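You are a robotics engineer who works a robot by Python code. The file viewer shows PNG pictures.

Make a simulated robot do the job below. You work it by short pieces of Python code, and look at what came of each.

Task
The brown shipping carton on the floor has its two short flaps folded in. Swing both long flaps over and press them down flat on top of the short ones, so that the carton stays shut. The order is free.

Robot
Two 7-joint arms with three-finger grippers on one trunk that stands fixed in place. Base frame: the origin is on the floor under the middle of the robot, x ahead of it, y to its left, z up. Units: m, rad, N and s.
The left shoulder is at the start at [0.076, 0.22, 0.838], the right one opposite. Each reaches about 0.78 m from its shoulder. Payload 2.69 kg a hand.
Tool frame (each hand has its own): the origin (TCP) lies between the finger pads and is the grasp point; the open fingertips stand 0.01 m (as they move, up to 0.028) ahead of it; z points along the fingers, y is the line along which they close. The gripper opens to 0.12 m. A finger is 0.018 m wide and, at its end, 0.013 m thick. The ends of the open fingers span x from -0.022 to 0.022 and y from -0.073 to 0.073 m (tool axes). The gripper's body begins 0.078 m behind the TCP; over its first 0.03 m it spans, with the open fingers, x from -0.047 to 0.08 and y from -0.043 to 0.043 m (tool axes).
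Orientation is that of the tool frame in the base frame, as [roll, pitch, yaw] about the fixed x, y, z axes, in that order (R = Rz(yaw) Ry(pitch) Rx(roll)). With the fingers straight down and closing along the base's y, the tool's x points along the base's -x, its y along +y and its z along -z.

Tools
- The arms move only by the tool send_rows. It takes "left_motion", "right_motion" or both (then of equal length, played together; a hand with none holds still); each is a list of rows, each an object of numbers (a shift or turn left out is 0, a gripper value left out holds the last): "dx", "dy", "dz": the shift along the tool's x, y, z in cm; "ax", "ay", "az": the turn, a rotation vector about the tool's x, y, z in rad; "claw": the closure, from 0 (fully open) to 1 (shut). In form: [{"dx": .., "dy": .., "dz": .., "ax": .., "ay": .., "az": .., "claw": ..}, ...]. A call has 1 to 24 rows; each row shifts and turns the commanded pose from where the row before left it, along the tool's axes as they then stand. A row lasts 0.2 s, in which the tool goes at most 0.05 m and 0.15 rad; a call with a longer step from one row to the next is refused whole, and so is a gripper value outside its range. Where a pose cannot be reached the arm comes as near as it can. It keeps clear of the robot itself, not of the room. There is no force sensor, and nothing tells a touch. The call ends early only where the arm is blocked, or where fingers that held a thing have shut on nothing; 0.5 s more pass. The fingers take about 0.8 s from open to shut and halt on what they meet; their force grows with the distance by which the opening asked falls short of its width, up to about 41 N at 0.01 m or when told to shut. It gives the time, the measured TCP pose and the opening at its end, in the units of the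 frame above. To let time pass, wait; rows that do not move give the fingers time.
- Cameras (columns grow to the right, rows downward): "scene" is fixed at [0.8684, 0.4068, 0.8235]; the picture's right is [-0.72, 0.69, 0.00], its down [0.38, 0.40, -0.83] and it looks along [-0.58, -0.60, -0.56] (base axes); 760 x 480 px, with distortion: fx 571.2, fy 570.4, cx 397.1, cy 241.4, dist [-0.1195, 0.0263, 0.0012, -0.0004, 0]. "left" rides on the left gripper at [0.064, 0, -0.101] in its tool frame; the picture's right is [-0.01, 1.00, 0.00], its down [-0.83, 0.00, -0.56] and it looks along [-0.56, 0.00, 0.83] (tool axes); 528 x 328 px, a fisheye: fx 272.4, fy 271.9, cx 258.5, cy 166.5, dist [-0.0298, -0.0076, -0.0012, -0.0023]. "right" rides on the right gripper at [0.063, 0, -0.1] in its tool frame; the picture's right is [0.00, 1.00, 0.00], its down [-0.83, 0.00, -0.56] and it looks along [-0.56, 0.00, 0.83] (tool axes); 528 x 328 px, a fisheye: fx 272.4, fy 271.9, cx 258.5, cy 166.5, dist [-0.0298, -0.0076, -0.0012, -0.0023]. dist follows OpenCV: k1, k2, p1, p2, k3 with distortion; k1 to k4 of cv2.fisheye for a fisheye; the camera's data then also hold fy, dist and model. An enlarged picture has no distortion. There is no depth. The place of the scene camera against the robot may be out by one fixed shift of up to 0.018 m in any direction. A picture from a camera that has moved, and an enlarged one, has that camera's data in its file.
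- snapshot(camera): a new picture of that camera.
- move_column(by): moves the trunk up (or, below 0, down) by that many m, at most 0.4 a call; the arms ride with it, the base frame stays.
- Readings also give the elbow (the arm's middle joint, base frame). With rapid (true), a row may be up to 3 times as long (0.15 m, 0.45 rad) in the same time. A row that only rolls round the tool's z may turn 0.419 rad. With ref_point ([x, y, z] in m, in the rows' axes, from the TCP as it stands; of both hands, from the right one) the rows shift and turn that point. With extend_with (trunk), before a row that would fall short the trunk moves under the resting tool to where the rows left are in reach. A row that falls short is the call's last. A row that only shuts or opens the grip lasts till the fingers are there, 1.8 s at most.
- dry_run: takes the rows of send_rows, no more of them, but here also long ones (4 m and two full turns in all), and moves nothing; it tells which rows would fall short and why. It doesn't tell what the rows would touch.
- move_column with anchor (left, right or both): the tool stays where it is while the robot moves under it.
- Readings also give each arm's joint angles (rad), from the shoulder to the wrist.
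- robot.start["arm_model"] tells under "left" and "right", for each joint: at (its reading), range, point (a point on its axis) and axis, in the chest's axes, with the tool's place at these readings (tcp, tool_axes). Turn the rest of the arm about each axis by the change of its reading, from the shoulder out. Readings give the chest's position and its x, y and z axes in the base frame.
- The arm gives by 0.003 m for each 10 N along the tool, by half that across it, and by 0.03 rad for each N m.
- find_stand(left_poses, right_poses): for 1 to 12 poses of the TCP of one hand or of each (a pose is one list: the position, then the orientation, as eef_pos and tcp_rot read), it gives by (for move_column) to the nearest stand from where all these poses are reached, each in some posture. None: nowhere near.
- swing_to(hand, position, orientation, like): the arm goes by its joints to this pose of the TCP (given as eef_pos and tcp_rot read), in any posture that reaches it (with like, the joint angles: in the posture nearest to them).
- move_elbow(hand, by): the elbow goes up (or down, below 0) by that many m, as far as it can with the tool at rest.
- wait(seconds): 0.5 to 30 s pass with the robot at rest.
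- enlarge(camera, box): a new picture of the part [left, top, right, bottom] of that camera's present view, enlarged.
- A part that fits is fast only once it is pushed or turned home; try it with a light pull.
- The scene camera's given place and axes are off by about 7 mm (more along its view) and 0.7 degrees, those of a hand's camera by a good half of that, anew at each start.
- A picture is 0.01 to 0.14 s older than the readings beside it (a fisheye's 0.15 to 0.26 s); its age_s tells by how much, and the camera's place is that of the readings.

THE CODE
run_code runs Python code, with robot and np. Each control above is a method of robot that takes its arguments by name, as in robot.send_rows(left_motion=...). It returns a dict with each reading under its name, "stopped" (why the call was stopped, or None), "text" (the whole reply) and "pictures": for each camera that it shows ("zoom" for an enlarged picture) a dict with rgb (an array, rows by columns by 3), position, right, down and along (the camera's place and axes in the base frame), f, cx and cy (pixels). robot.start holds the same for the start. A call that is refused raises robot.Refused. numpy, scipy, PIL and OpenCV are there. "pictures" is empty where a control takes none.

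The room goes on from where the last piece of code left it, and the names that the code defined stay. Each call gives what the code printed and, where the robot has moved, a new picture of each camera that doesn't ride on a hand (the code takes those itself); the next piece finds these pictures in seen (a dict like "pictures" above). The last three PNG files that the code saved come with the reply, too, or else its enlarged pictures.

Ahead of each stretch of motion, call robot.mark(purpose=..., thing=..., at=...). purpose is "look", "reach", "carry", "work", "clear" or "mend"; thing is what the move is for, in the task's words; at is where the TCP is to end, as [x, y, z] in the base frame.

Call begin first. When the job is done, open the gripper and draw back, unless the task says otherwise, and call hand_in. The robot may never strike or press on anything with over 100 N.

Request:
begin()

```text
The code runs in /workdir/runs/start0.
time: 0.0
left_eef_pos: [0.3847, 0.1315, 0.5726]
left_tcp_rot: [-3.141, 0.0, 3.141]
left_grip_width: 0.1204
left_joint angles: [2.944, 0.22, 0.497, 2.119, -1.087, -0.576, 1.213]
left_elbow: [0.3058, 0.2706, 1.0095]
right_eef_pos: [0.4713, -0.1533, 0.5756]
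right_tcp_rot: [3.141, 0.002, -3.141]
right_grip_width: 0.1202
right_joint angles: [2.936, -0.056, 0.175, 1.749, -0.18, -0.557, 0.311]
right_elbow: [0.312, -0.1976, 1.0096]
trunk travel left (down, up): [-0.206, 0.232]
chest position: [0.0603, -0.0001, 0.85]
chest axes: [[0.8023, -0.0002, -0.5969], [0.0002, 1.0, 0.0], [0.5969, -0.0001, 0.8023]]
at 0 s; pictures: scene
```

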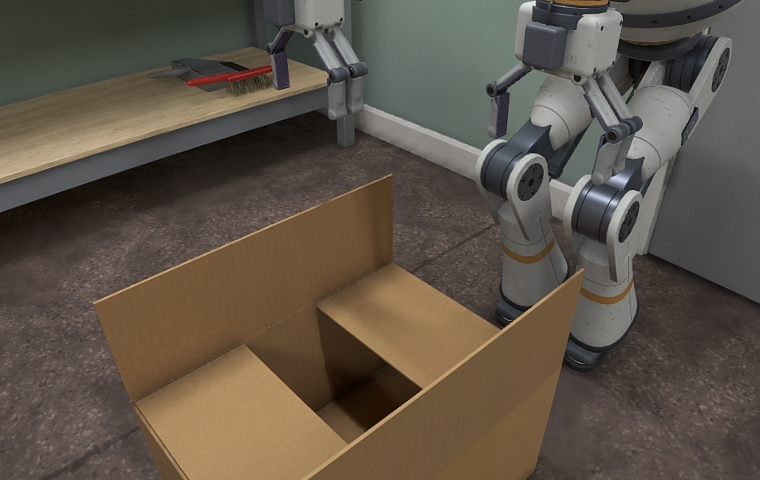

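```python
from PIL import Image
import json
print(robot.start.keys())
print(robot.start['arm_model'])
P={}
for c in ['scene','left','right']:
    r=robot.snapshot(camera=c)
    p=r['pictures'][c]; P[c]=p
    print(c,{k:v for k,v in p.items() if k!='rgb'})
    im=Image.fromarray(p['rgb']); im=im.resize((im.width*2,im.height*2),Image.LANCZOS); im.save(f'{c}0.png')
```

```text
dict_keys(['stopped', 'text', 'time', 'left_eef_pos', 'left_tcp_rot', 'left_grip_width', 'left_joint angles', 'left_elbow', 'right_eef_pos', 'right_tcp_rot', 'right_grip_width', 'right_joint angles', 'right_elbow', 'trunk travel left (down, up)', 'chest position', 'chest axes', 'pictures', 'arm_model'])
{'left': {'at': [2.94402, 0.21956, 0.49742, 2.11831, -1.08682, -0.57648, 1.21388], 'range': [[-1.15192, 2.96706], [-0.40143, 2.56563], [-2.56563, 2.56563], [0.03491, 2.51327], [-2.86234, 2.86234], [-2.00713, 2.00713], [-3.00197, 3.00197]], 'point': [[0.02, 0.1542, 0.0], [0.02, 0.2202, 0.0], [0.0367, 0.2392, 0.0836], [0.1008, 0.2705, 0.2767], [0.1746, 0.2249, 0.2507], [0.294, 0.1315, 0.1486], [0.3269, 0.1315, 0.1045]], 'axis': [[0.0, -1.0, 0.0], [-0.9805, 0.0, 0.1963], [-0.1916, -0.2178, -0.957], [0.4303, 0.8577, -0.2814], [-0.6534, 0.511, 0.5585], [-0.7515, -0.3491, -0.5597], [-0.5974, 0.0003, 0.8019]], 'slides': [False, False, False, False, False, False, False], 'tcp': [0.4257, 0.1314, -0.0281], 'tool_axes': [[-0.8019, 0.0003, -0.5974], [0.0004, 1.0, -0.0001], [0.5974, -0.0003, -0.8019]]}, 'right': {'at': [2.93512, -0.05533, 0.17488, 1.74865, -0.17925, -0.55641, 0.31032], 'range': [[-1.15192, 2.96706], [-0.40143, 2.56563], [-2.56563, 2.56563], [0.03491, 2.51327], [-2.86234, 2.86234], [-2.00713, 2.00713], [-3.00197, 3.00197]], 'point': [[0.02, -0.1542, 0.0], [0.02, -0.2202, 0.0], [0.0379, -0.2154, 0.0854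], [0.1068, -0.1992, 0.2786], [0.1957, -0.1829, 0.272], [0.3621, -0.1534, 0.2024], [0.3949, -0.1534, 0.1583]], 'axis': [[0.0, -1.0, 0.0], [0.9788, 0.0, -0.205], [0.2047, 0.0554, 0.9773], [-0.1815, 0.9832, -0.0177], [0.9105, 0.1613, -0.3809], [0.2449, -0.9523, 0.1823], [0.597, 0.0, -0.8022]], 'slides': [False, False, False, False, False, False, False], 'tcp': [0.4937, -0.1534, 0.0256], 'tool_axes': [[-0.8022, 0.0, -0.597], [0.0, 1.0, 0.0], [0.597, 0.0, -0.8022]]}}
scene {'position': array([0.8684, 0.4068, 0.8235]), 'right': array([-0.7208,  0.6931,  0.    ]), 'down': array([ 0.3848,  0.4002, -0.8317]), 'along': array([-0.5765, -0.5995, -0.5552]), 'f': 571.2, 'cx': 397.1, 'cy': 241.4, 'fy': 570.4, 'dist': array([-0.1195,  0.0263,  0.0012, -0.0004,  0.    ]), 'model': 'radial', 'age_s': 0.121}
left {'position': array([0.3198, 0.132 , 0.6749]), 'right': array([6.6e-03, 1.0e+00, 3.0e-04]), 'down': array([ 0.831 , -0.0057,  0.5561]), 'along': array([ 0.5561, -0.0035, -0.831 ]), 'f': 272.4, 'cx': 258.5, 'cy': 166.5, 'fy': 271.9, 'dist': array([-0.0298, -0.0076, -0.0012, -0.0023]), 'model': 'fisheye', 'age_s': 0.217}
right {'position': array([ 0.4076, -0.155 ,  0.6762]), 'right': array([-3.8e-03,  1.0e+00, -9.0e-04]), 'down': array([0.83  , 0.0036, 0.5578]), 'along': array([ 0.5578,  0.0014, -0.83  ]), 'f': 272.4, 'cx': 258.5, 'cy': 166.5, 'fy': 271.9, 'dist': array([-0.0298, -0.0076, -0.0012, -0.0023]), 'model': 'fisheye', 'age_s': 0.215}
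at 0 s; pictures: scene0.png, left0.png, right0.png
```

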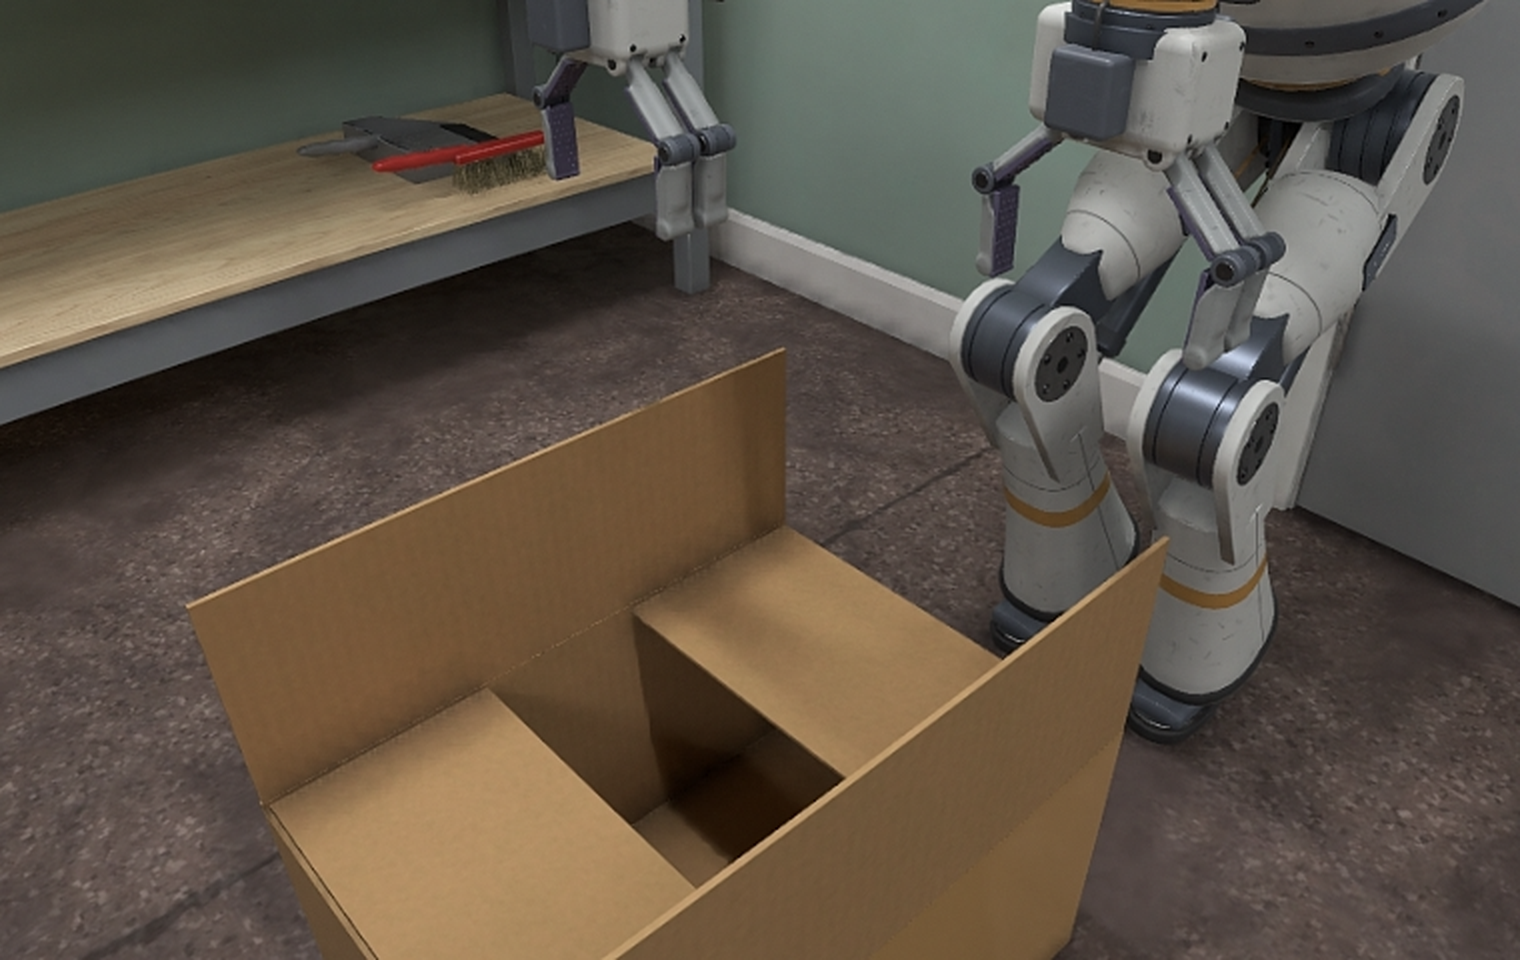

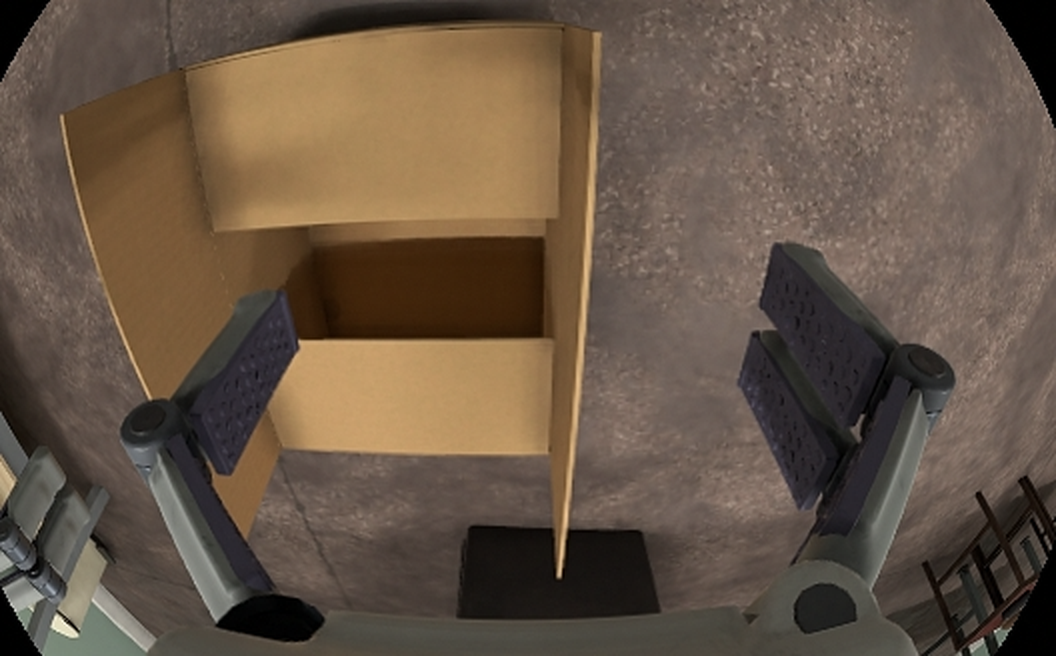

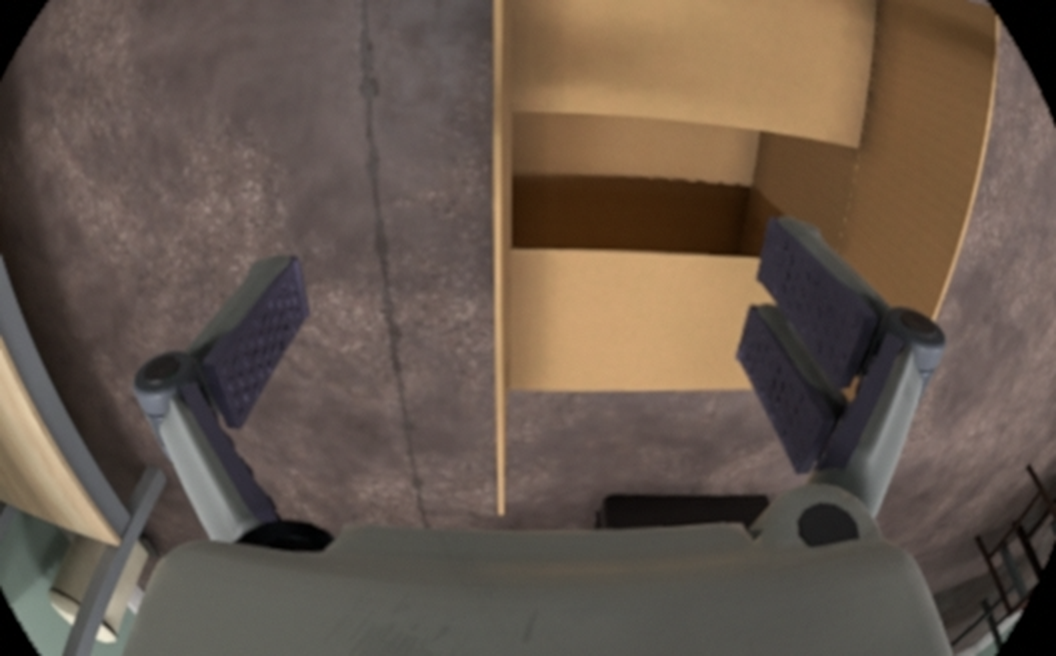

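```python
import cv2
from scipy.optimize import least_squares
from scipy.spatial.transform import Rotation as Rot
def K(p): return np.array([[p['f'],0,p['cx']],[0,p.get('fy',p['f']),p['cy']],[0,0,1.]])
def Rm(p): return np.array([p['right'],p['down'],p['along']]).T
def ray(p,uv):
    uv=np.array(uv,float).reshape(1,1,2)
    m=p.get('model')
    if m=='fisheye': n=cv2.fisheye.undistortPoints(uv,K(p),np.array(p['dist']))
    elif m=='radial': n=cv2.undistortPoints(uv,K(p),np.array(p['dist']))
    else: n=cv2.undistortPoints(uv,K(p),None)
    d=Rm(p)@np.array([*n.ravel(),1]); return np.array(p['position']),d/np.linalg.norm(d)
def proj(p,X):
    X=np.atleast_2d(X); c=(X-p['position'])@Rm(p)
    m=p.get('model')
    if m=='fisheye': u,_=cv2.fisheye.projectPoints(c.reshape(-1,1,3),np.zeros(3),np.zeros(3),K(p),np.array(p['dist']))
    else: u,_=cv2.projectPoints(c.reshape(-1,1,3),np.zeros(3),np.zeros(3),K(p),np.array(p['dist']) if m=='radial' else None)
    return u.reshape(-1,2)
def tri(rays):
    A=np.zeros((3,3));b=np.zeros(3)
    for o,d in rays:
        M=np.eye(3)-np.outer(d,d);A+=M;b+=M@o
    X=np.linalg.solve(A,b)
    return X,[np.linalg.norm(np.cross(X-o,d)) for o,d in rays]
obs={
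'Rtop_near':{'scene':(783,349),'left':(63,116)},
'Rtop_far':{'scene':(189,606),'right':(501,514)},
'Rh_near':{'scene':(785,525),'left':(185,69)},
'Rh_far':{'scene':(265,805),'left':(280,448),'right':(510,389)},
'Ltop_near':{'scene':(1165,540),'left':(597,32)},
'SnR':{'scene':(636,610),'left':(214,232),'right':(513,111)},
'SnL':{'left':(557,217),'right':(858,147)},
'SfR':{'scene':(487,688),'right':(511,248)},
}
h=lambda uv:((uv[0]+.5)/2-.5,(uv[1]+.5)/2-.5)
for k,v in obs.items():
    X,e=tri([ray(P[c],h(uv)) for c,uv in v.items()]); print(k,X.round(4),np.round(e,4))
def onz(p,uv,z):
    o,d=ray(p,uv); return o+d*(z-o[2])/d[2]
```

```text
Rtop_near [ 0.3286 -0.1613  0.4175] [0.0075 0.0075]
Rtop_far [ 0.7763 -0.1735  0.4101] [0.0112 0.0112]
Rh_near [ 0.3283 -0.1602  0.2534] [0.0061 0.0061]
Rh_far [ 0.777  -0.1673  0.2457] [0.0134 0.0038 0.0103]
Ltop_near [0.3269 0.1677 0.4167] [0.0008 0.0008]
SnR [ 0.4868 -0.1592  0.253 ] [0.006  0.0048 0.0021]
SnL [0.4907 0.1645 0.2382] [0.0011 0.0011]
SfR [ 0.6121 -0.1655  0.2508] [0.0084 0.0084]
at 0 s; pictures: none, as the robot has not moved
```

```python
obs2={
'Rtop_near':{'scene':(783,349),'left':(63,116)},
'Rtop_far':{'scene':(189,606),'right':(501,514)},
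'Rh_near':{'scene':(785,525),'left':(185,69)},
'Rh_far':{'scene':(265,805),'left':(280,448),'right':(510,389)},
'Ltop_near':{'scene':(1165,540),'left':(597,32)},
'Ltop_far':{'left':(560,577)},
'Lh_near':{'left':(563,26)},
'Lh_far':{'left':(550,454)},
'SnR':{'scene':(636,610),'left':(214,232),'right':(513,111)},
'SnL':{'left':(557,217),'right':(858,147)},
'SfR':{'scene':(487,688),'right':(511,248)},
'SfL':{'left':(552,339)},
}
def model(q):
    cx,cy,yaw,L,W,H,F,aR,aL,S,zn,zf=q
    pts={}
    for s,n,a in((-1,'R',aR),(1,'L',aL)):
        for e,m in((-1,'near'),(1,'far')):
            pts[f'{n}h_{m}']=[e*L/2,s*W/2,H]
            pts[f'{n}top_{m}']=[e*L/2,s*(W/2+F*np.sin(a)),H+F*np.cos(a)]
        pts['Sn'+n]=[-L/2+S,s*(W/2-.003),H+zn]
        pts['Sf'+n]=[L/2-S,s*(W/2-.003),H+zf]
    R=Rot.from_euler('z',yaw).as_matrix()
    return {k:R@np.array(v)+[cx,cy,0] for k,v in pts.items()}
def adj(p,d):
    q=dict(p);R=Rot.from_rotvec(d[3:]).as_matrix()
    q['position']=p['position']+d[:3]
    for k in('right','down','along'):q[k]=R@p[k]
    return q
cams=['scene','left','right']
def res(x):
    M=model(x[:12]);r=[]
    C={c:adj(P[c],x[12+6*i:18+6*i]) for i,c in enumerate(cams)}
    for k,v in obs2.items():
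        for c,uv in v.items(): r+=list((proj(C[c],M[k])[0]-h(uv))/1.0)
    sg=np.r_[[.011]*3,[.009]*3,[.003]*3,[.006]*3,[.003]*3,[.006]*3]
    return np.r_[r,x[12:]/sg]
s=least_squares(res,np.r_[.55,0,0,.45,.33,.25,.165,0,0,.16,0,0,np.zeros(18)])
cov=np.linalg.inv(s.jac.T@s.jac)
for n,v,e in zip('cx,cy,yaw,L,W,H,F,aR,aL,S,zn,zf'.split(','),s.x,np.sqrt(np.diag(cov))):print(n,round(v,4),round(e,4))
print(s.x[12:].reshape(3,6).round(4)); print(s.fun.round(1))
fit=s.x.copy()
for b,n in(([60,270,260,440],'a'),([330,150,620,350],'b')):
    r=robot.enlarge(camera='scene',box=b);Image.fromarray(r['pictures']['zoom']['rgb']).save(f'z{n}.png')
r=robot.enlarge(camera='scene',box=[440,0,700,200]);Image.fromarray(r['pictures']['zoom']['rgb']).save(f'zc.png')
```

```text
cx 0.554 0.0034
cy 0.002 0.0028
yaw -0.0057 0.0044
L 0.4558 0.0059
W 0.3321 0.0044
H 0.2349 0.0066
F 0.1656 0.0028
aR 0.019 0.0092
aL 0.0141 0.0085
S 0.164 0.0022
zn 0.0015 0.0019
zf 0.0008 0.0019
[[-0.0032  0.0031 -0.0188  0.0055  0.0031  0.0044]
 [ 0.0001  0.0005 -0.0014  0.0028  0.0018 -0.0033]
 [ 0.0001 -0.0008  0.0028 -0.0024 -0.0037  0.0007]]
[ 0.1  0.1 -0.4 -0.7 -0.2 -0.2  0.2  0.2  0.3 -0.3 -0.2  0.1  1.1  0.3
  0.8  0.  -0.9  0.3  0.1  0.1 -0.   0.4 -0.3 -0.6  0.3  0.1 -0.1  0.5
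 -2.  -0.3  0.4 -0.1 -0.1 -0.6 -0.4 -0.1  0.2 -0.4  0.4  0.3  0.4  0.8
  0.1  0.1 -0.3  0.3 -1.7  0.6  0.3  0.5  0.   0.2 -0.5  0.5  0.3 -0.6
  0.  -0.3  0.9 -0.4 -0.6  0.1]
at 0 s; pictures: za.png, zb.png, zc.png
```

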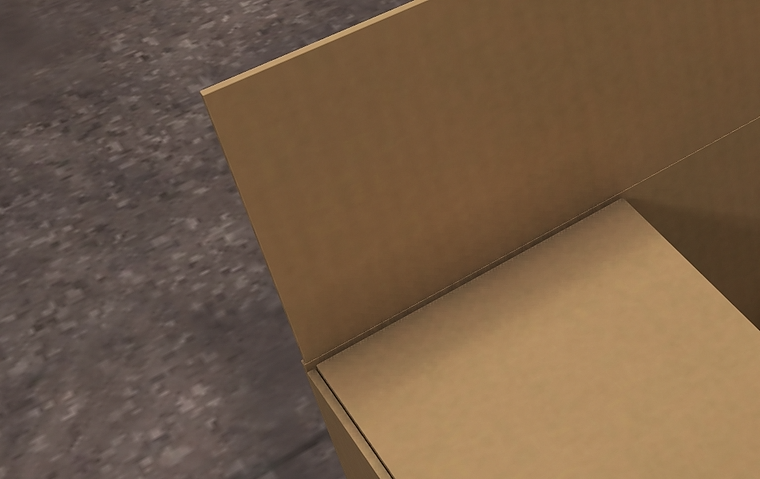

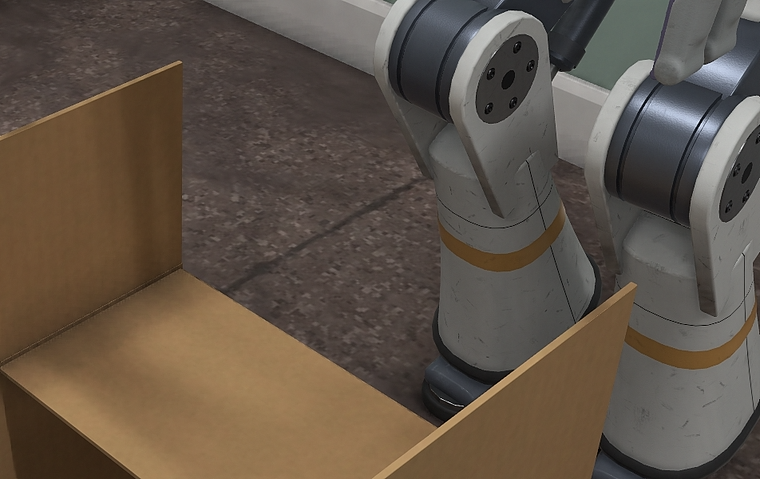

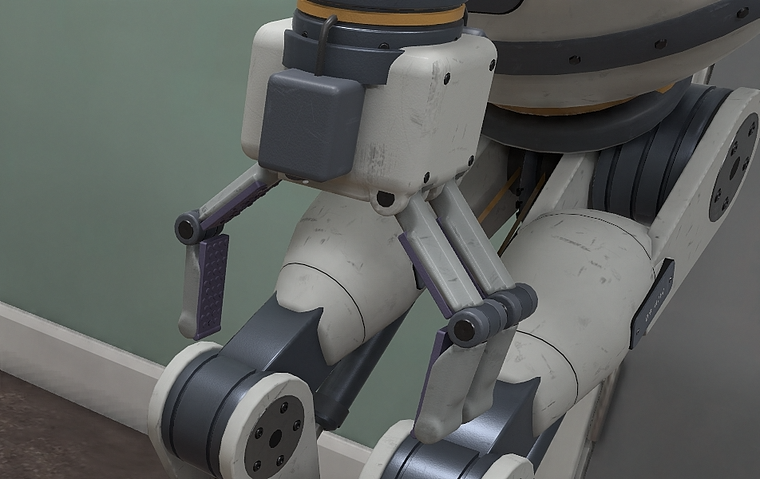

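```python
R0=Rot.from_matrix(np.diag([-1.,1,-1]))
def ori(s,tilt,pitch):
    # s=+1 left; tilt: fingers point inward; pitch: fingers point forward
    return Rot.from_euler('x',-s*np.radians(tilt))*Rot.from_euler('y',-np.radians(pitch))*R0
print(ori(1,30,15).as_matrix()[:,2])
def rows_from(p,R,poses,claws=None):
    out=[]
    for i,(q,Q) in enumerate(poses):
        d=R.inv().apply(np.array(q)-p)*100; a=(R.inv()*Q).as_rotvec()
        row=dict(dx=d[0],dy=d[1],dz=d[2],ax=a[0],ay=a[1],az=a[2])
        row={k:float(v) for k,v in row.items()}
        if claws is not None: row['claw']=float(claws[i])
        out.append(row);p=np.array(q);R=Q
    return out
st=robot.start
cur={n:(np.array(st[n+'_eef_pos']),Rot.from_euler('xyz',st[n+'_tcp_rot'])) for n in('left','right')}
SG={'left':1,'right':-1}
def arcpose(s,x,th,r,off,tilt,pitch,H=0.242,hy=0.166,cy=0.002,tip=0.02):
    th=np.radians(th) # 0 upright, 90 flat
    u=np.array([0,-s*np.sin(th),np.cos(th)]);n=np.array([0,s*np.cos(th),np.sin(th)])
    c=np.array([x,cy+s*hy,H])+r*u+off*n
    Q=ori(s,tilt,pitch)
    return c-Q.apply([0,0,tip]),Q
for x,pitch in((0.46,0),(0.48,10),(0.5,20),(0.55,25),(0.55,0)):
    mo={};ps={}
    for n,s in SG.items():
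        ps[n]=[arcpose(s,x,0,.12,.04,40,pitch)]+[arcpose(s,x,t,.12,.014,40-20*t/90,pitch) for t in(0,20,45,70,90,100)]
        mo[n+'_motion']=rows_from(*cur[n],ps[n])
    print(x,pitch,robot.dry_run(**mo)['text'])
    print(robot.find_stand(**{n+'_poses':[list(p)+list(Q.as_euler('xyz')) for p,Q in ps[n]] for n in SG})['text'])
```

```text
[ 0.25881905 -0.48296291 -0.8365163 ]
0.46 0 every row is in reach
by: -0.1
0.48 10 every row is in reach
by: -0.1
0.5 20 every row is in reach
by: -0.1
0.55 25 every row is in reach
by: -0.2
0.55 0 left hand would fall short: row 1, 2, 5, 6, 7 (row 1: the arm is stretched; short by 0.01 m and 0.017 rad; the last pose is in reach with the trunk moved by -0.15 m; with extend_with the robot looks for a place from which the rows are in reach)
right hand would fall short: row 1, 2, 5, 6, 7 (row 1: the arm is stretched; short by 0.009 m and 0.017 rad; the last pose is in reach with the trunk moved by -0.15 m; with extend_with the robot looks for a place from which the rows are in reach)
by: -0.2
at 0 s; pictures: scene
```

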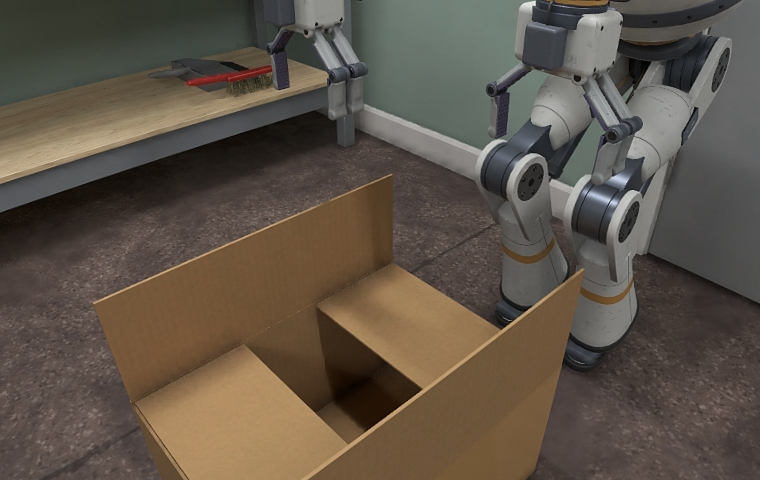

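```python
Z={}
for b,n in(([255,45,382,125],'a'),([470,80,660,200],'b'),([450,380,608,480],'c')):
    r=robot.enlarge(camera='scene',box=b);Z[n]=r['pictures']['zoom'];Image.fromarray(Z[n]['rgb']).save(f'z{n}.png')
    print({k:v for k,v in Z[n].items() if k!='rgb'})
```

```text
{'position': array([0.8684, 0.4068, 0.8235]), 'right': array([-0.7208,  0.6931,  0.    ]), 'down': array([ 0.3848,  0.4002, -0.8317]), 'along': array([-0.5765, -0.5995, -0.5552]), 'f': 3254.0, 'cx': 837.1, 'cy': 1146.6, 'age_s': 0.121}
{'position': array([0.8684, 0.4068, 0.8235]), 'right': array([-0.7208,  0.6931,  0.    ]), 'down': array([ 0.3848,  0.4002, -0.8317]), 'along': array([-0.5765, -0.5995, -0.5552]), 'f': 2166.2, 'cx': -275.9, 'cy': 636.6, 'age_s': 0.121}
{'position': array([0.8684, 0.4068, 0.8235]), 'right': array([-0.7208,  0.6931,  0.    ]), 'down': array([ 0.3848,  0.4002, -0.8317]), 'along': array([-0.5765, -0.5995, -0.5552]), 'f': 2535.2, 'cx': -224.3, 'cy': -620.5, 'age_s': 0.121}
at 0 s; pictures: za.png, zb.png, zc.png
```

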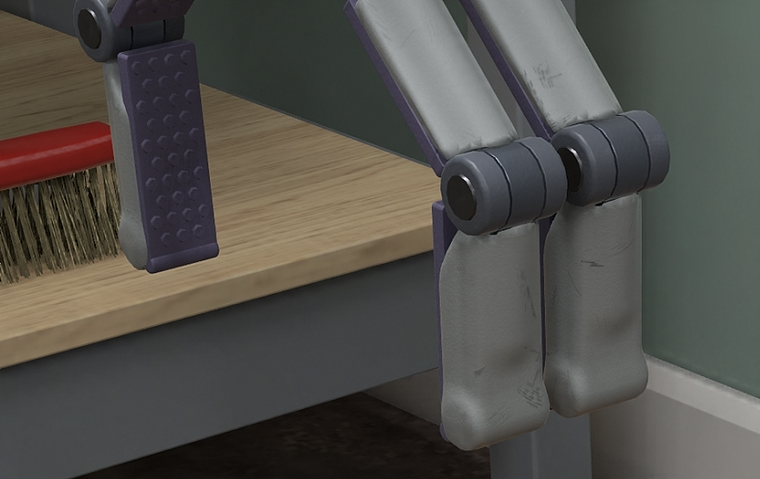

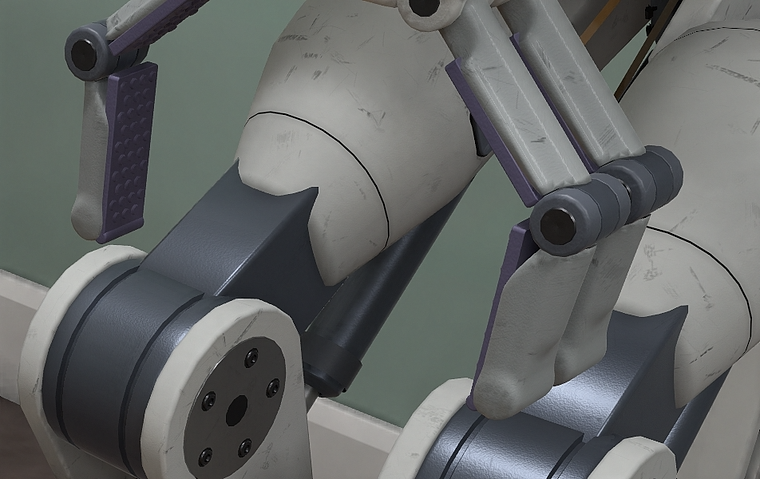

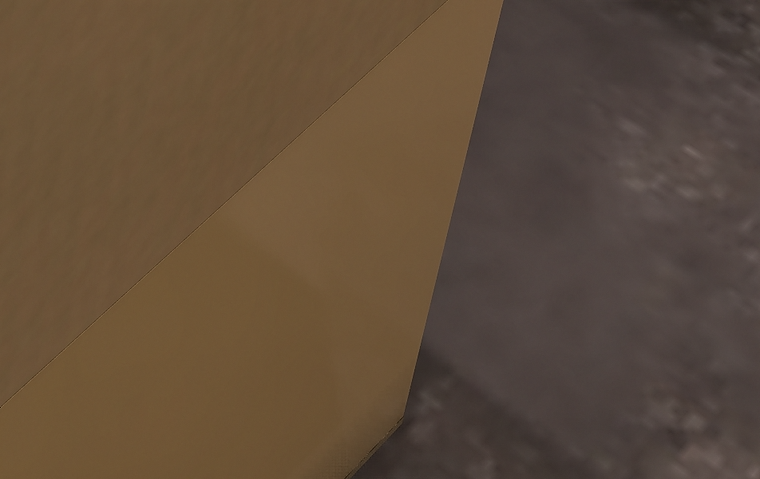

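```python
def tool(n,v,c=None):
    p,R=(c or cur)[n];return p+R.apply(v)
extra=[(Z['a'],tool('right',[-.009,-.060,.01]),(152,272)),(Z['a'],tool('right',[.009,-.060,.01]),(219,255)),
(Z['b'],tool('left',[-.009,-.060,.01]),(102,243)),(Z['b'],tool('left',[.009,-.060,.01]),(143,226)),
(Z['a'],tool('right',[-.022,.060,.01]),(441,438)),(Z['b'],tool('left',[-.022,.060,.01]),(467,408))]
def res2(x):
    r=list(res(x));d=x[12:18]
    for p,X,uv in extra: r+=list((proj(adj(p,d),X)[0]-uv)/(p['f']/571)/1.5)
    b=model(x[:12])['Lh_near'].copy();b[2]=0;b[1]+=.002
    r+=list((proj(adj(Z['c'],d),b)[0]-(404,421))/4.4)
    return np.array(r)
s=least_squares(res2,fit)
cov=np.linalg.inv(s.jac.T@s.jac)
for n,v,e in zip('cx,cy,yaw,L,W,H,F,aR,aL,S,zn,zf'.split(','),s.x,np.sqrt(np.diag(cov))):print(n,round(v,4),round(e,4))
print(s.x[12:].reshape(3,6).round(4)); print(s.fun.round(1))
fit=s.x.copy()
```

```text
cx 0.5521 0.0017
cy -0.001 0.002
yaw -0.0066 0.004
L 0.4545 0.0019
W 0.3321 0.0019
H 0.2399 0.0023
F 0.1652 0.0018
aR 0.0181 0.0092
aL 0.0131 0.0079
S 0.1637 0.001
zn 0.0012 0.0019
zf 0.001 0.0019
[[-0.0081 -0.     -0.0149  0.0039  0.0002  0.0056]
 [-0.001  -0.0013  0.0017  0.0002  0.0014 -0.0043]
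 [-0.0009 -0.0026  0.0054 -0.0036 -0.0039 -0.0008]]
[ 0.2  0.1 -0.7 -0.6 -0.2  0.3  0.   0.5  0.6 -0.3 -0.4  0.1  1.4  0.5
  0.6 -0.1 -1.   0.4  0.5  0.2 -0.3  0.2 -0.4 -0.3  0.5  0.   0.   0.6
 -1.8  0.   0.3 -0.2 -0.4 -0.8 -0.2 -0.1  0.8 -0.5  0.7  0.3  0.2  0.7
  0.3  0.2 -0.7 -0.  -1.4  0.4  0.   0.6 -0.3 -0.4  0.6  0.   0.2 -0.7
 -0.3 -0.9  1.8 -0.6 -0.7 -0.1  0.1 -0.   0.1 -0.1  0.5 -0.1  0.2 -0.2
 -0.4 -0.5 -0.6 -0.7 -1.4  0.4]
at 0 s; pictures: none, as the robot has not moved
```

```python
from scipy.spatial.transform import Slerp
X0,PIT=0.52,25
G=dict(H=0.241,hy=0.166,cy=-0.001,tip=0.022)
mo={};goal={}
N=11
for n,sg in SG.items():
    p0,Q0=cur[n];p3,Q3=arcpose(sg,X0,0,.12,.04,40,PIT,**G);goal[n]=(p3,Q3)
    p1=np.array([0.5*(p0[0]+p3[0])+.02,sg*0.27,0.49])
    sl=Slerp([0,1],Rot.concatenate([Q0,Q3]))
    ts=np.arange(1,N+1)/N;ts=0.5*ts+0.5*(3*ts**2-2*ts**3)
    ps=[((1-t)**2*p0+2*t*(1-t)*p1+t*t*p3,sl(t)) for t in ts]
    print(np.round([p for p,_ in ps],3))
    mo[n+'_motion']=rows_from(p0,Q0,ps,[1]*N)
d=robot.dry_run(**mo)['text'];print(d)
if d.startswith('every'):
    robot.mark(purpose='reach',thing='both long flaps of the carton',at=[float(v) for v in goal['right'][0]])
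    r=robot.send_rows(**mo);print(r['text'])
    def upd(r):
        global cur
        cur={n:(np.array(r[n+'_eef_pos']),Rot.from_euler('xyz',r[n+'_tcp_rot'])) for n in SG}
    cur0=dict(cur);upd(r)
    def snaps(tag):
        out={}
        for c in ['left','right']:
            p=robot.snapshot(camera=c)['pictures'][c];out[c]=p
            im=Image.fromarray(p['rgb']);im.resize((im.width*2,im.height*2),Image.LANCZOS).save(f'{c}{tag}.png')
        return out
    P1=snaps(1)
```

```text
[[0.394 0.147 0.563]
 [0.406 0.165 0.55 ]
 [0.42  0.185 0.533]
 [0.435 0.202 0.514]
 [0.45  0.217 0.493]
 [0.465 0.227 0.471]
 [0.478 0.231 0.448]
 [0.489 0.232 0.426]
 [0.498 0.228 0.406]
 [0.506 0.223 0.389]
 [0.511 0.218 0.376]]
[[ 0.476 -0.166  0.566]
 [ 0.481 -0.182  0.552]
 [ 0.487 -0.198  0.535]
 [ 0.493 -0.212  0.516]
 [ 0.499 -0.224  0.494]
 [ 0.503 -0.232  0.472]
 [ 0.506 -0.235  0.449]
 [ 0.509 -0.234  0.427]
 [ 0.51  -0.23   0.406]
 [ 0.511 -0.225  0.389]
 [ 0.511 -0.22   0.376]]
every row is in reach
time: 2.8
left_eef_pos: [0.5106, 0.2192, 0.3771]
left_tcp_rot: [-2.398, 0.328, -2.853]
left_grip_width: 0.0
left_joint angles: [1.508, 0.902, 1.52, 1.323, -0.768, -0.307, -0.293]
left_elbow: [0.2314, 0.4321, 0.7066]
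right_eef_pos: [0.5101, -0.2202, 0.3762]
right_tcp_rot: [2.396, 0.326, 2.85]
right_grip_width: 0.0
right_joint angles: [1.663, 0.883, 1.26, 1.316, -0.297, -0.257, -0.646]
right_elbow: [0.2464, -0.4292, 0.723]
left joints allow a turn about the tool's z of: [2.967, -4.712]
right joints allow a turn about the tool's z of: [4.712, -2.967]
trunk travel left (down, up): [-0.206, 0.232]
chest position: [0.0602, -0.0002, 0.85]
chest axes: [[0.8024, 0.0001, -0.5968], [0.0, 1.0, 0.0001], [0.5968, 0.0, 0.8024]]
at 3 s; pictures: scene, left1.png, right1.png
```

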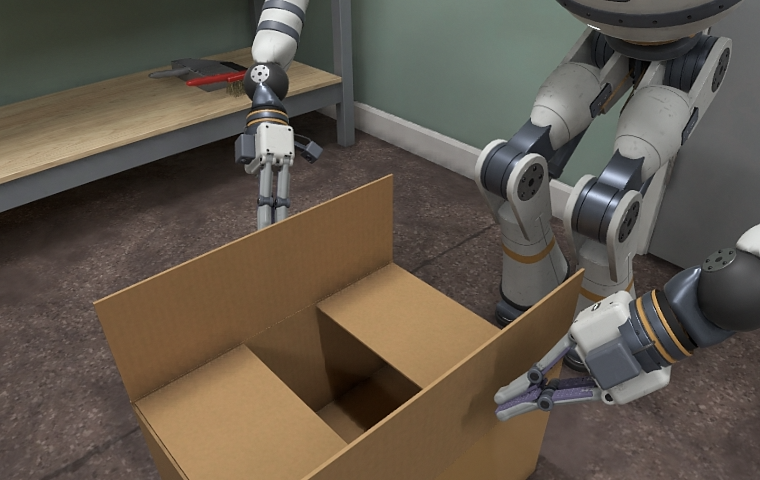

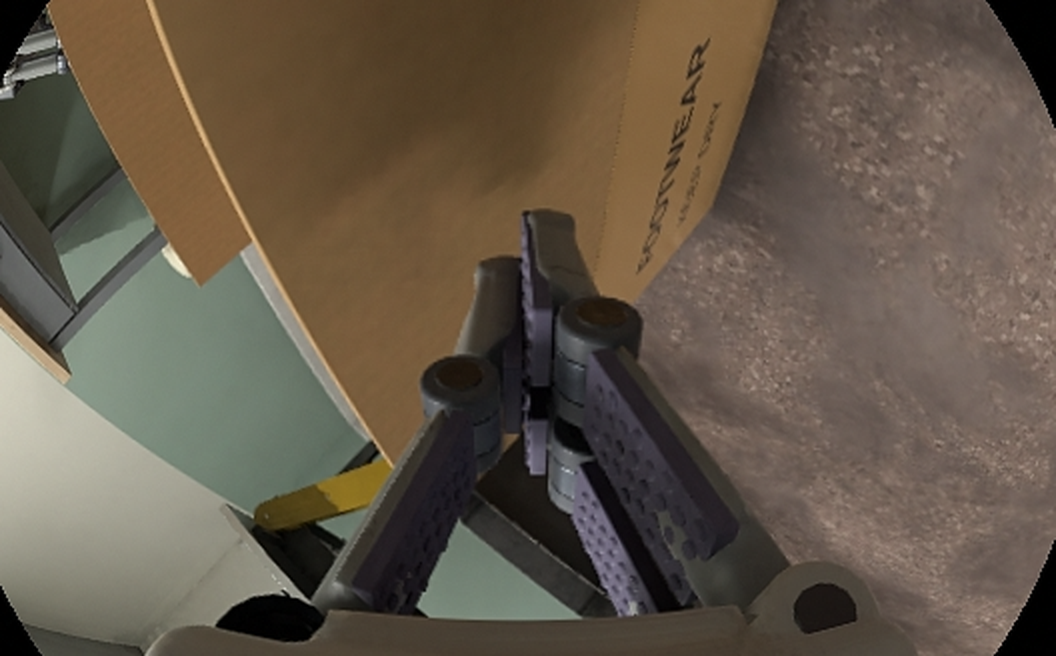

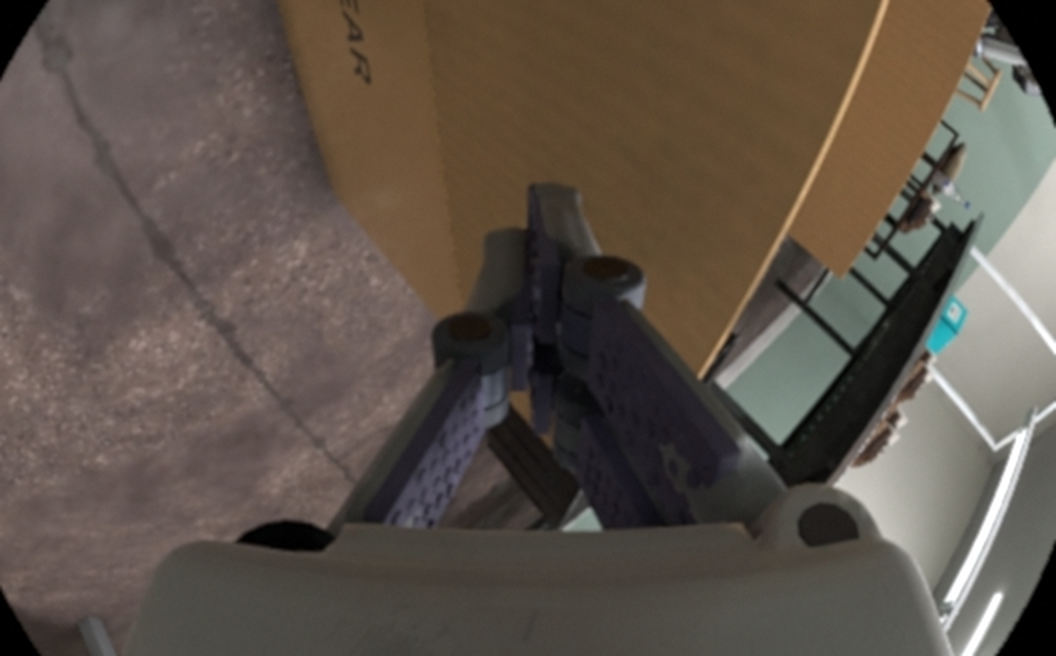

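```python
M=model(fit[:12])
def overlay(p,d,name,lines,sc=2):
    im=cv2.resize(p['rgb'],None,fx=sc,fy=sc,interpolation=cv2.INTER_CUBIC).copy();q=adj(p,d)
    for a,b in lines:
        X=np.linspace(a,b,30);X=X[(X-q['position'])@q['along']>.01]
        if len(X)==0: continue
        for u in proj(q,X):
            if np.all(np.abs(u)<3000):cv2.circle(im,tuple(int(round(v)) for v in (u+.5)*sc-.5),1,(0,255,0),-1)
    Image.fromarray(im).save(name)
fl=lambda v:np.r_[v[:2],0]
lines=[(M[a+'_near'],M[a+'_far']) for a in('Lh','Rh','Ltop','Rtop')]+[(M[a+'top_far'],fl(M[a+'h_far'])) for a in 'LR']
overlay(P1['left'],fit[18:24]*0,'ol.png',lines);overlay(P1['right'],fit[24:30]*0,'or.png',lines)
r=robot.enlarge(camera='scene',box=[460,350,600,440]);z=r['pictures']['zoom']
tl=[(tool('left',[-.022,0,zz]),tool('left',[-.022,.013,zz])) for zz in(0,.02,.028)]
overlay(z,fit[12:18],'oz.png',tl,1)
o,d=ray(P1['left'],h((526,211)));p,R=cur['left'];o=R.inv().apply(o-p);d=R.inv().apply(d);print(o+d*(.022-o[0])/d[0])
o,d=ray(P['left'],h((776,243)));p,R=cur0['left'];o=R.inv().apply(o-p);d=R.inv().apply(d);print(o+d*(.022-o[0])/d[0])
```

```text
[0.022      0.00162847 0.01344616]
[ 0.022       0.0555376  -0.00385962]
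at 3 s; pictures: ol.png, or.png, oz.png
```

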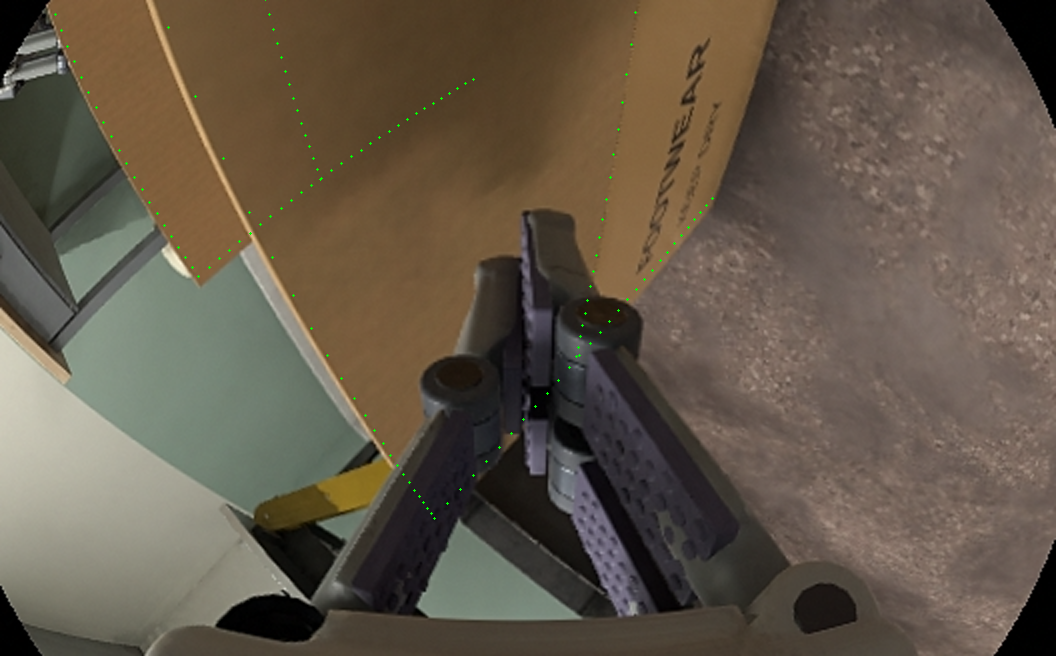

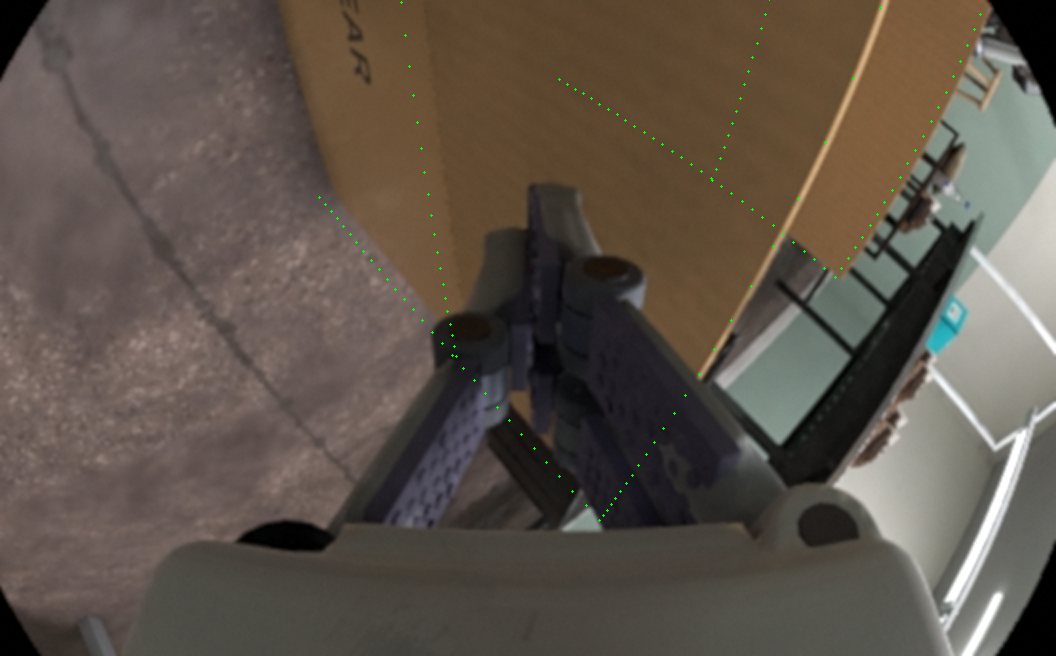

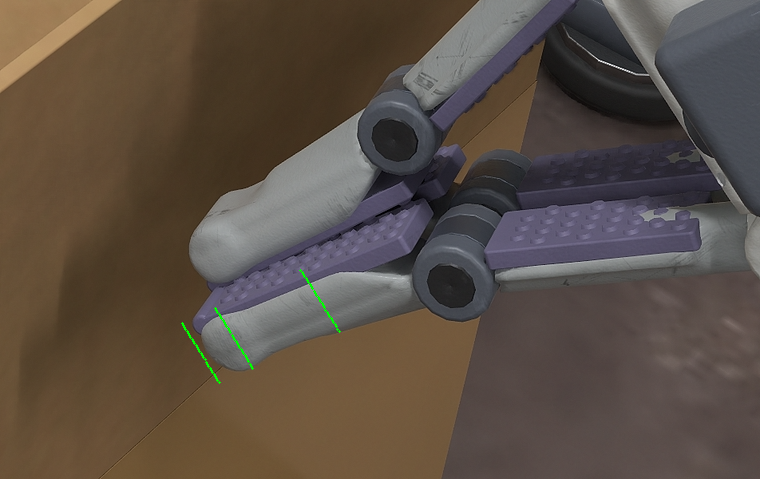

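```python
SPH=np.array([[.016,.007,.020],[-.016,.007,.020],[.003,-.007,.020],[-.003,-.007,.020]])
def contact(sg,th,tilt,gap=0.,r=.12,x=X0):
    p,Q=arcpose(sg,x,th,r,0,tilt,PIT,**G)
    t=np.radians(th);n=np.array([0,sg*np.cos(t),np.sin(t)]);hg=np.array([x,G['cy']+sg*G['hy'],G['H']])
    m=((p+Q.apply(SPH)-hg)@n).min()-.006
    return p+n*(.003+gap-m),Q
ths=[0,7,14,21,28,35,42,49,56,63,70,76,81,85,88,90]
mo={}
for n,sg in SG.items():
    ps=[contact(sg,0,40,gap=.015)]+[contact(sg,t,40-20*t/90) for t in ths]
    mo[n+'_motion']=rows_from(*goal[n],ps);goal[n]=ps[-1]
    print(np.round([p for p,_ in ps],3)[[0,1,8,-1]])
d=robot.dry_run(**mo)['text'];print(d)
if d.startswith('every'):
    robot.mark(purpose='work',thing='both long flaps of the carton',at=[float(v) for v in goal['right'][0]])
    r=robot.send_rows(**mo);print(r['text']);upd(r);P2=snaps(2)
    z=robot.enlarge(camera='scene',box=[100,200,600,480])['pictures']['zoom'];Image.fromarray(z['rgb']).save('z.png')
```

```text
[[0.511 0.207 0.376]
 [0.511 0.192 0.376]
 [0.511 0.092 0.347]
 [0.511 0.052 0.276]]
[[ 0.511 -0.212  0.376]
 [ 0.511 -0.197  0.376]
 [ 0.511 -0.096  0.349]
 [ 0.511 -0.054  0.271]]
every row is in reach
time: 6.6
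left_eef_pos: [0.5104, 0.0517, 0.2802]
left_tcp_rot: [-2.764, 0.41, -2.986]
left_grip_width: 0.0
left_joint angles: [1.855, -0.038, 0.347, 1.031, -0.171, 0.244, 0.091]
left_elbow: [0.3379, 0.202, 0.7143]
right_eef_pos: [0.5092, -0.0544, 0.2772]
right_tcp_rot: [2.754, 0.406, 2.986]
right_grip_width: 0.0
right_joint angles: [1.794, 0.082, 0.576, 1.025, 0.084, 0.227, -0.408]
right_elbow: [0.3345, -0.2263, 0.6995]
left joints allow a turn about the tool's z of: [4.189, -5.585]
right joints allow a turn about the tool's z of: [5.585, -4.363]
trunk travel left (down, up): [-0.206, 0.232]
chest position: [0.058, 0.0005, 0.8507]
chest axes: [[0.8039, 0.0, -0.5947], [0.0, 1.0, 0.0], [0.5947, 0.0, 0.8039]]
at 7 s; pictures: scene, left2.png, right2.png, z.png
```

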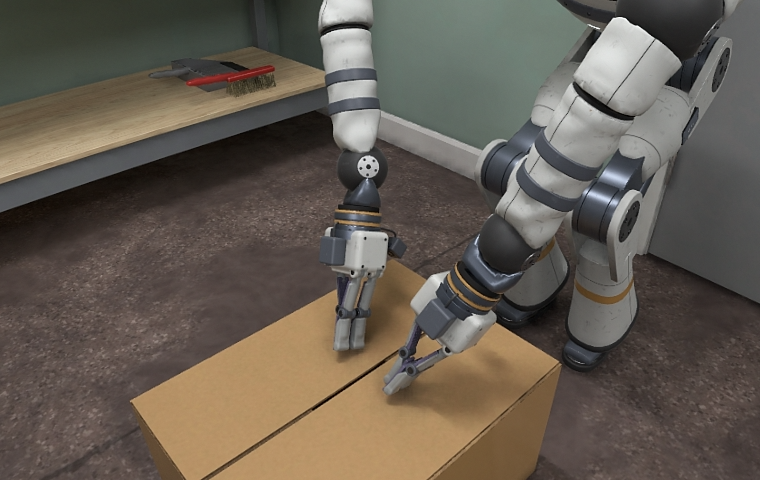

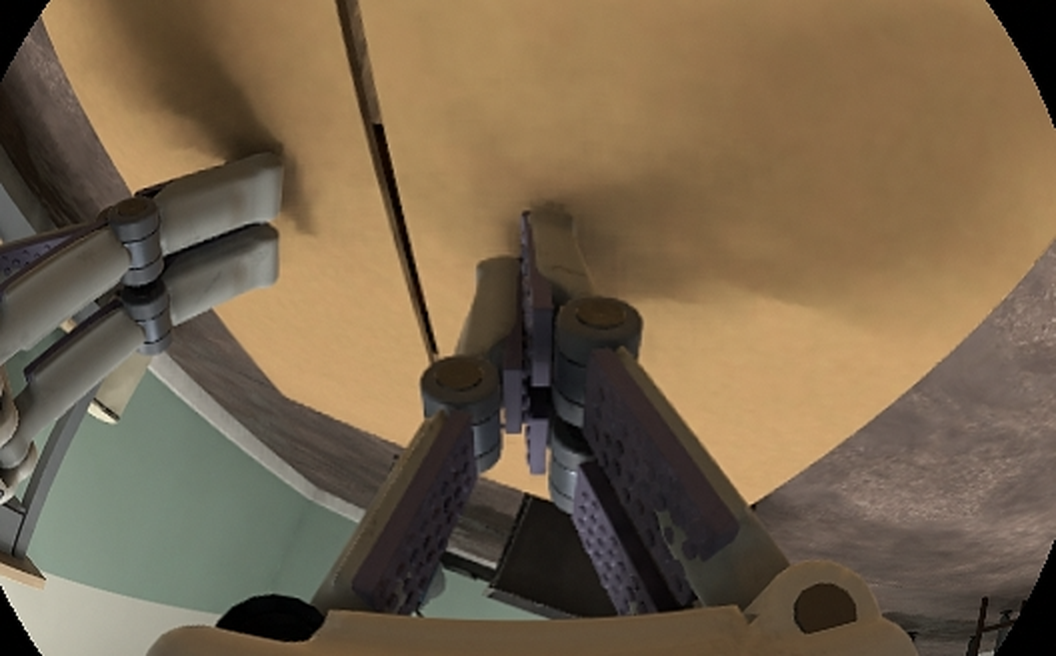

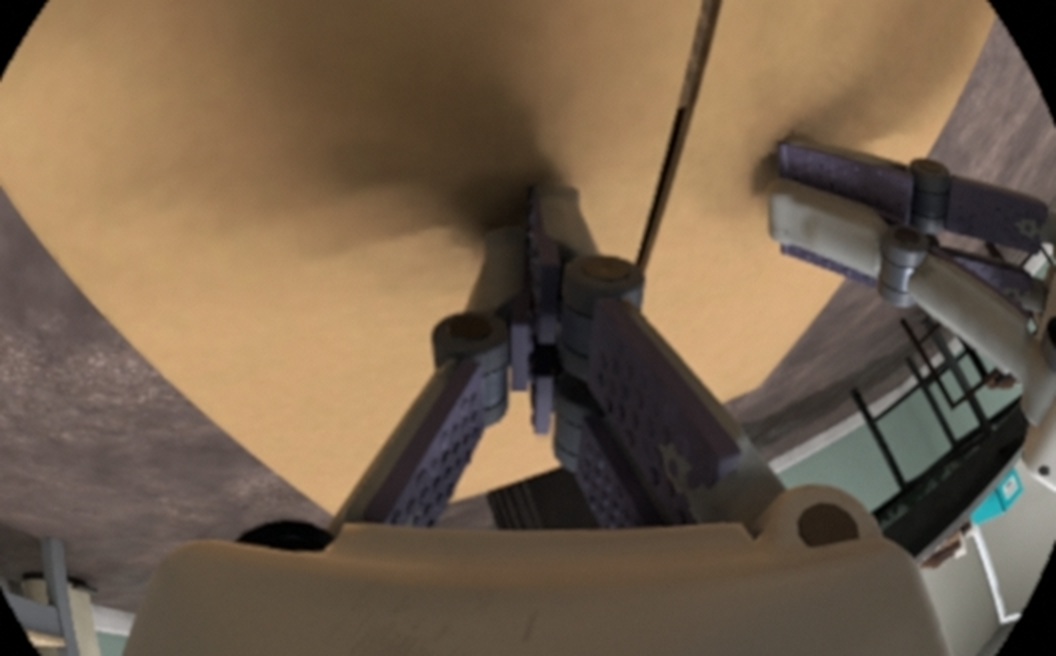

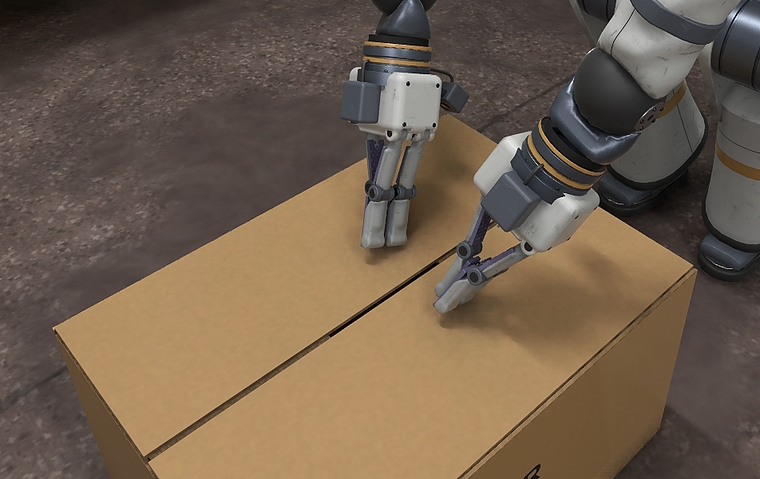

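```python
for n in SG: print(n,(cur[n][0]-goal[n][0]).round(4),(cur[n][1]*goal[n][1].inv()).as_rotvec().round(4))
Z2={}
for b,n in(([115,385,265,480],'a'),([450,300,600,395],'b'),([310,330,450,420],'c')):
    r=robot.enlarge(camera='scene',box=b);Z2[n]=r['pictures']['zoom'];Image.fromarray(Z2[n]['rgb']).save(f'z{n}.png')
```

```text
left [-0.0003 -0.0001  0.0044] [ 0.0041 -0.001  -0.0009]
right [-0.0015 -0.0006  0.0062] [0.0056 0.0015 0.0048]
at 7 s; pictures: za.png, zb.png, zc.png
```

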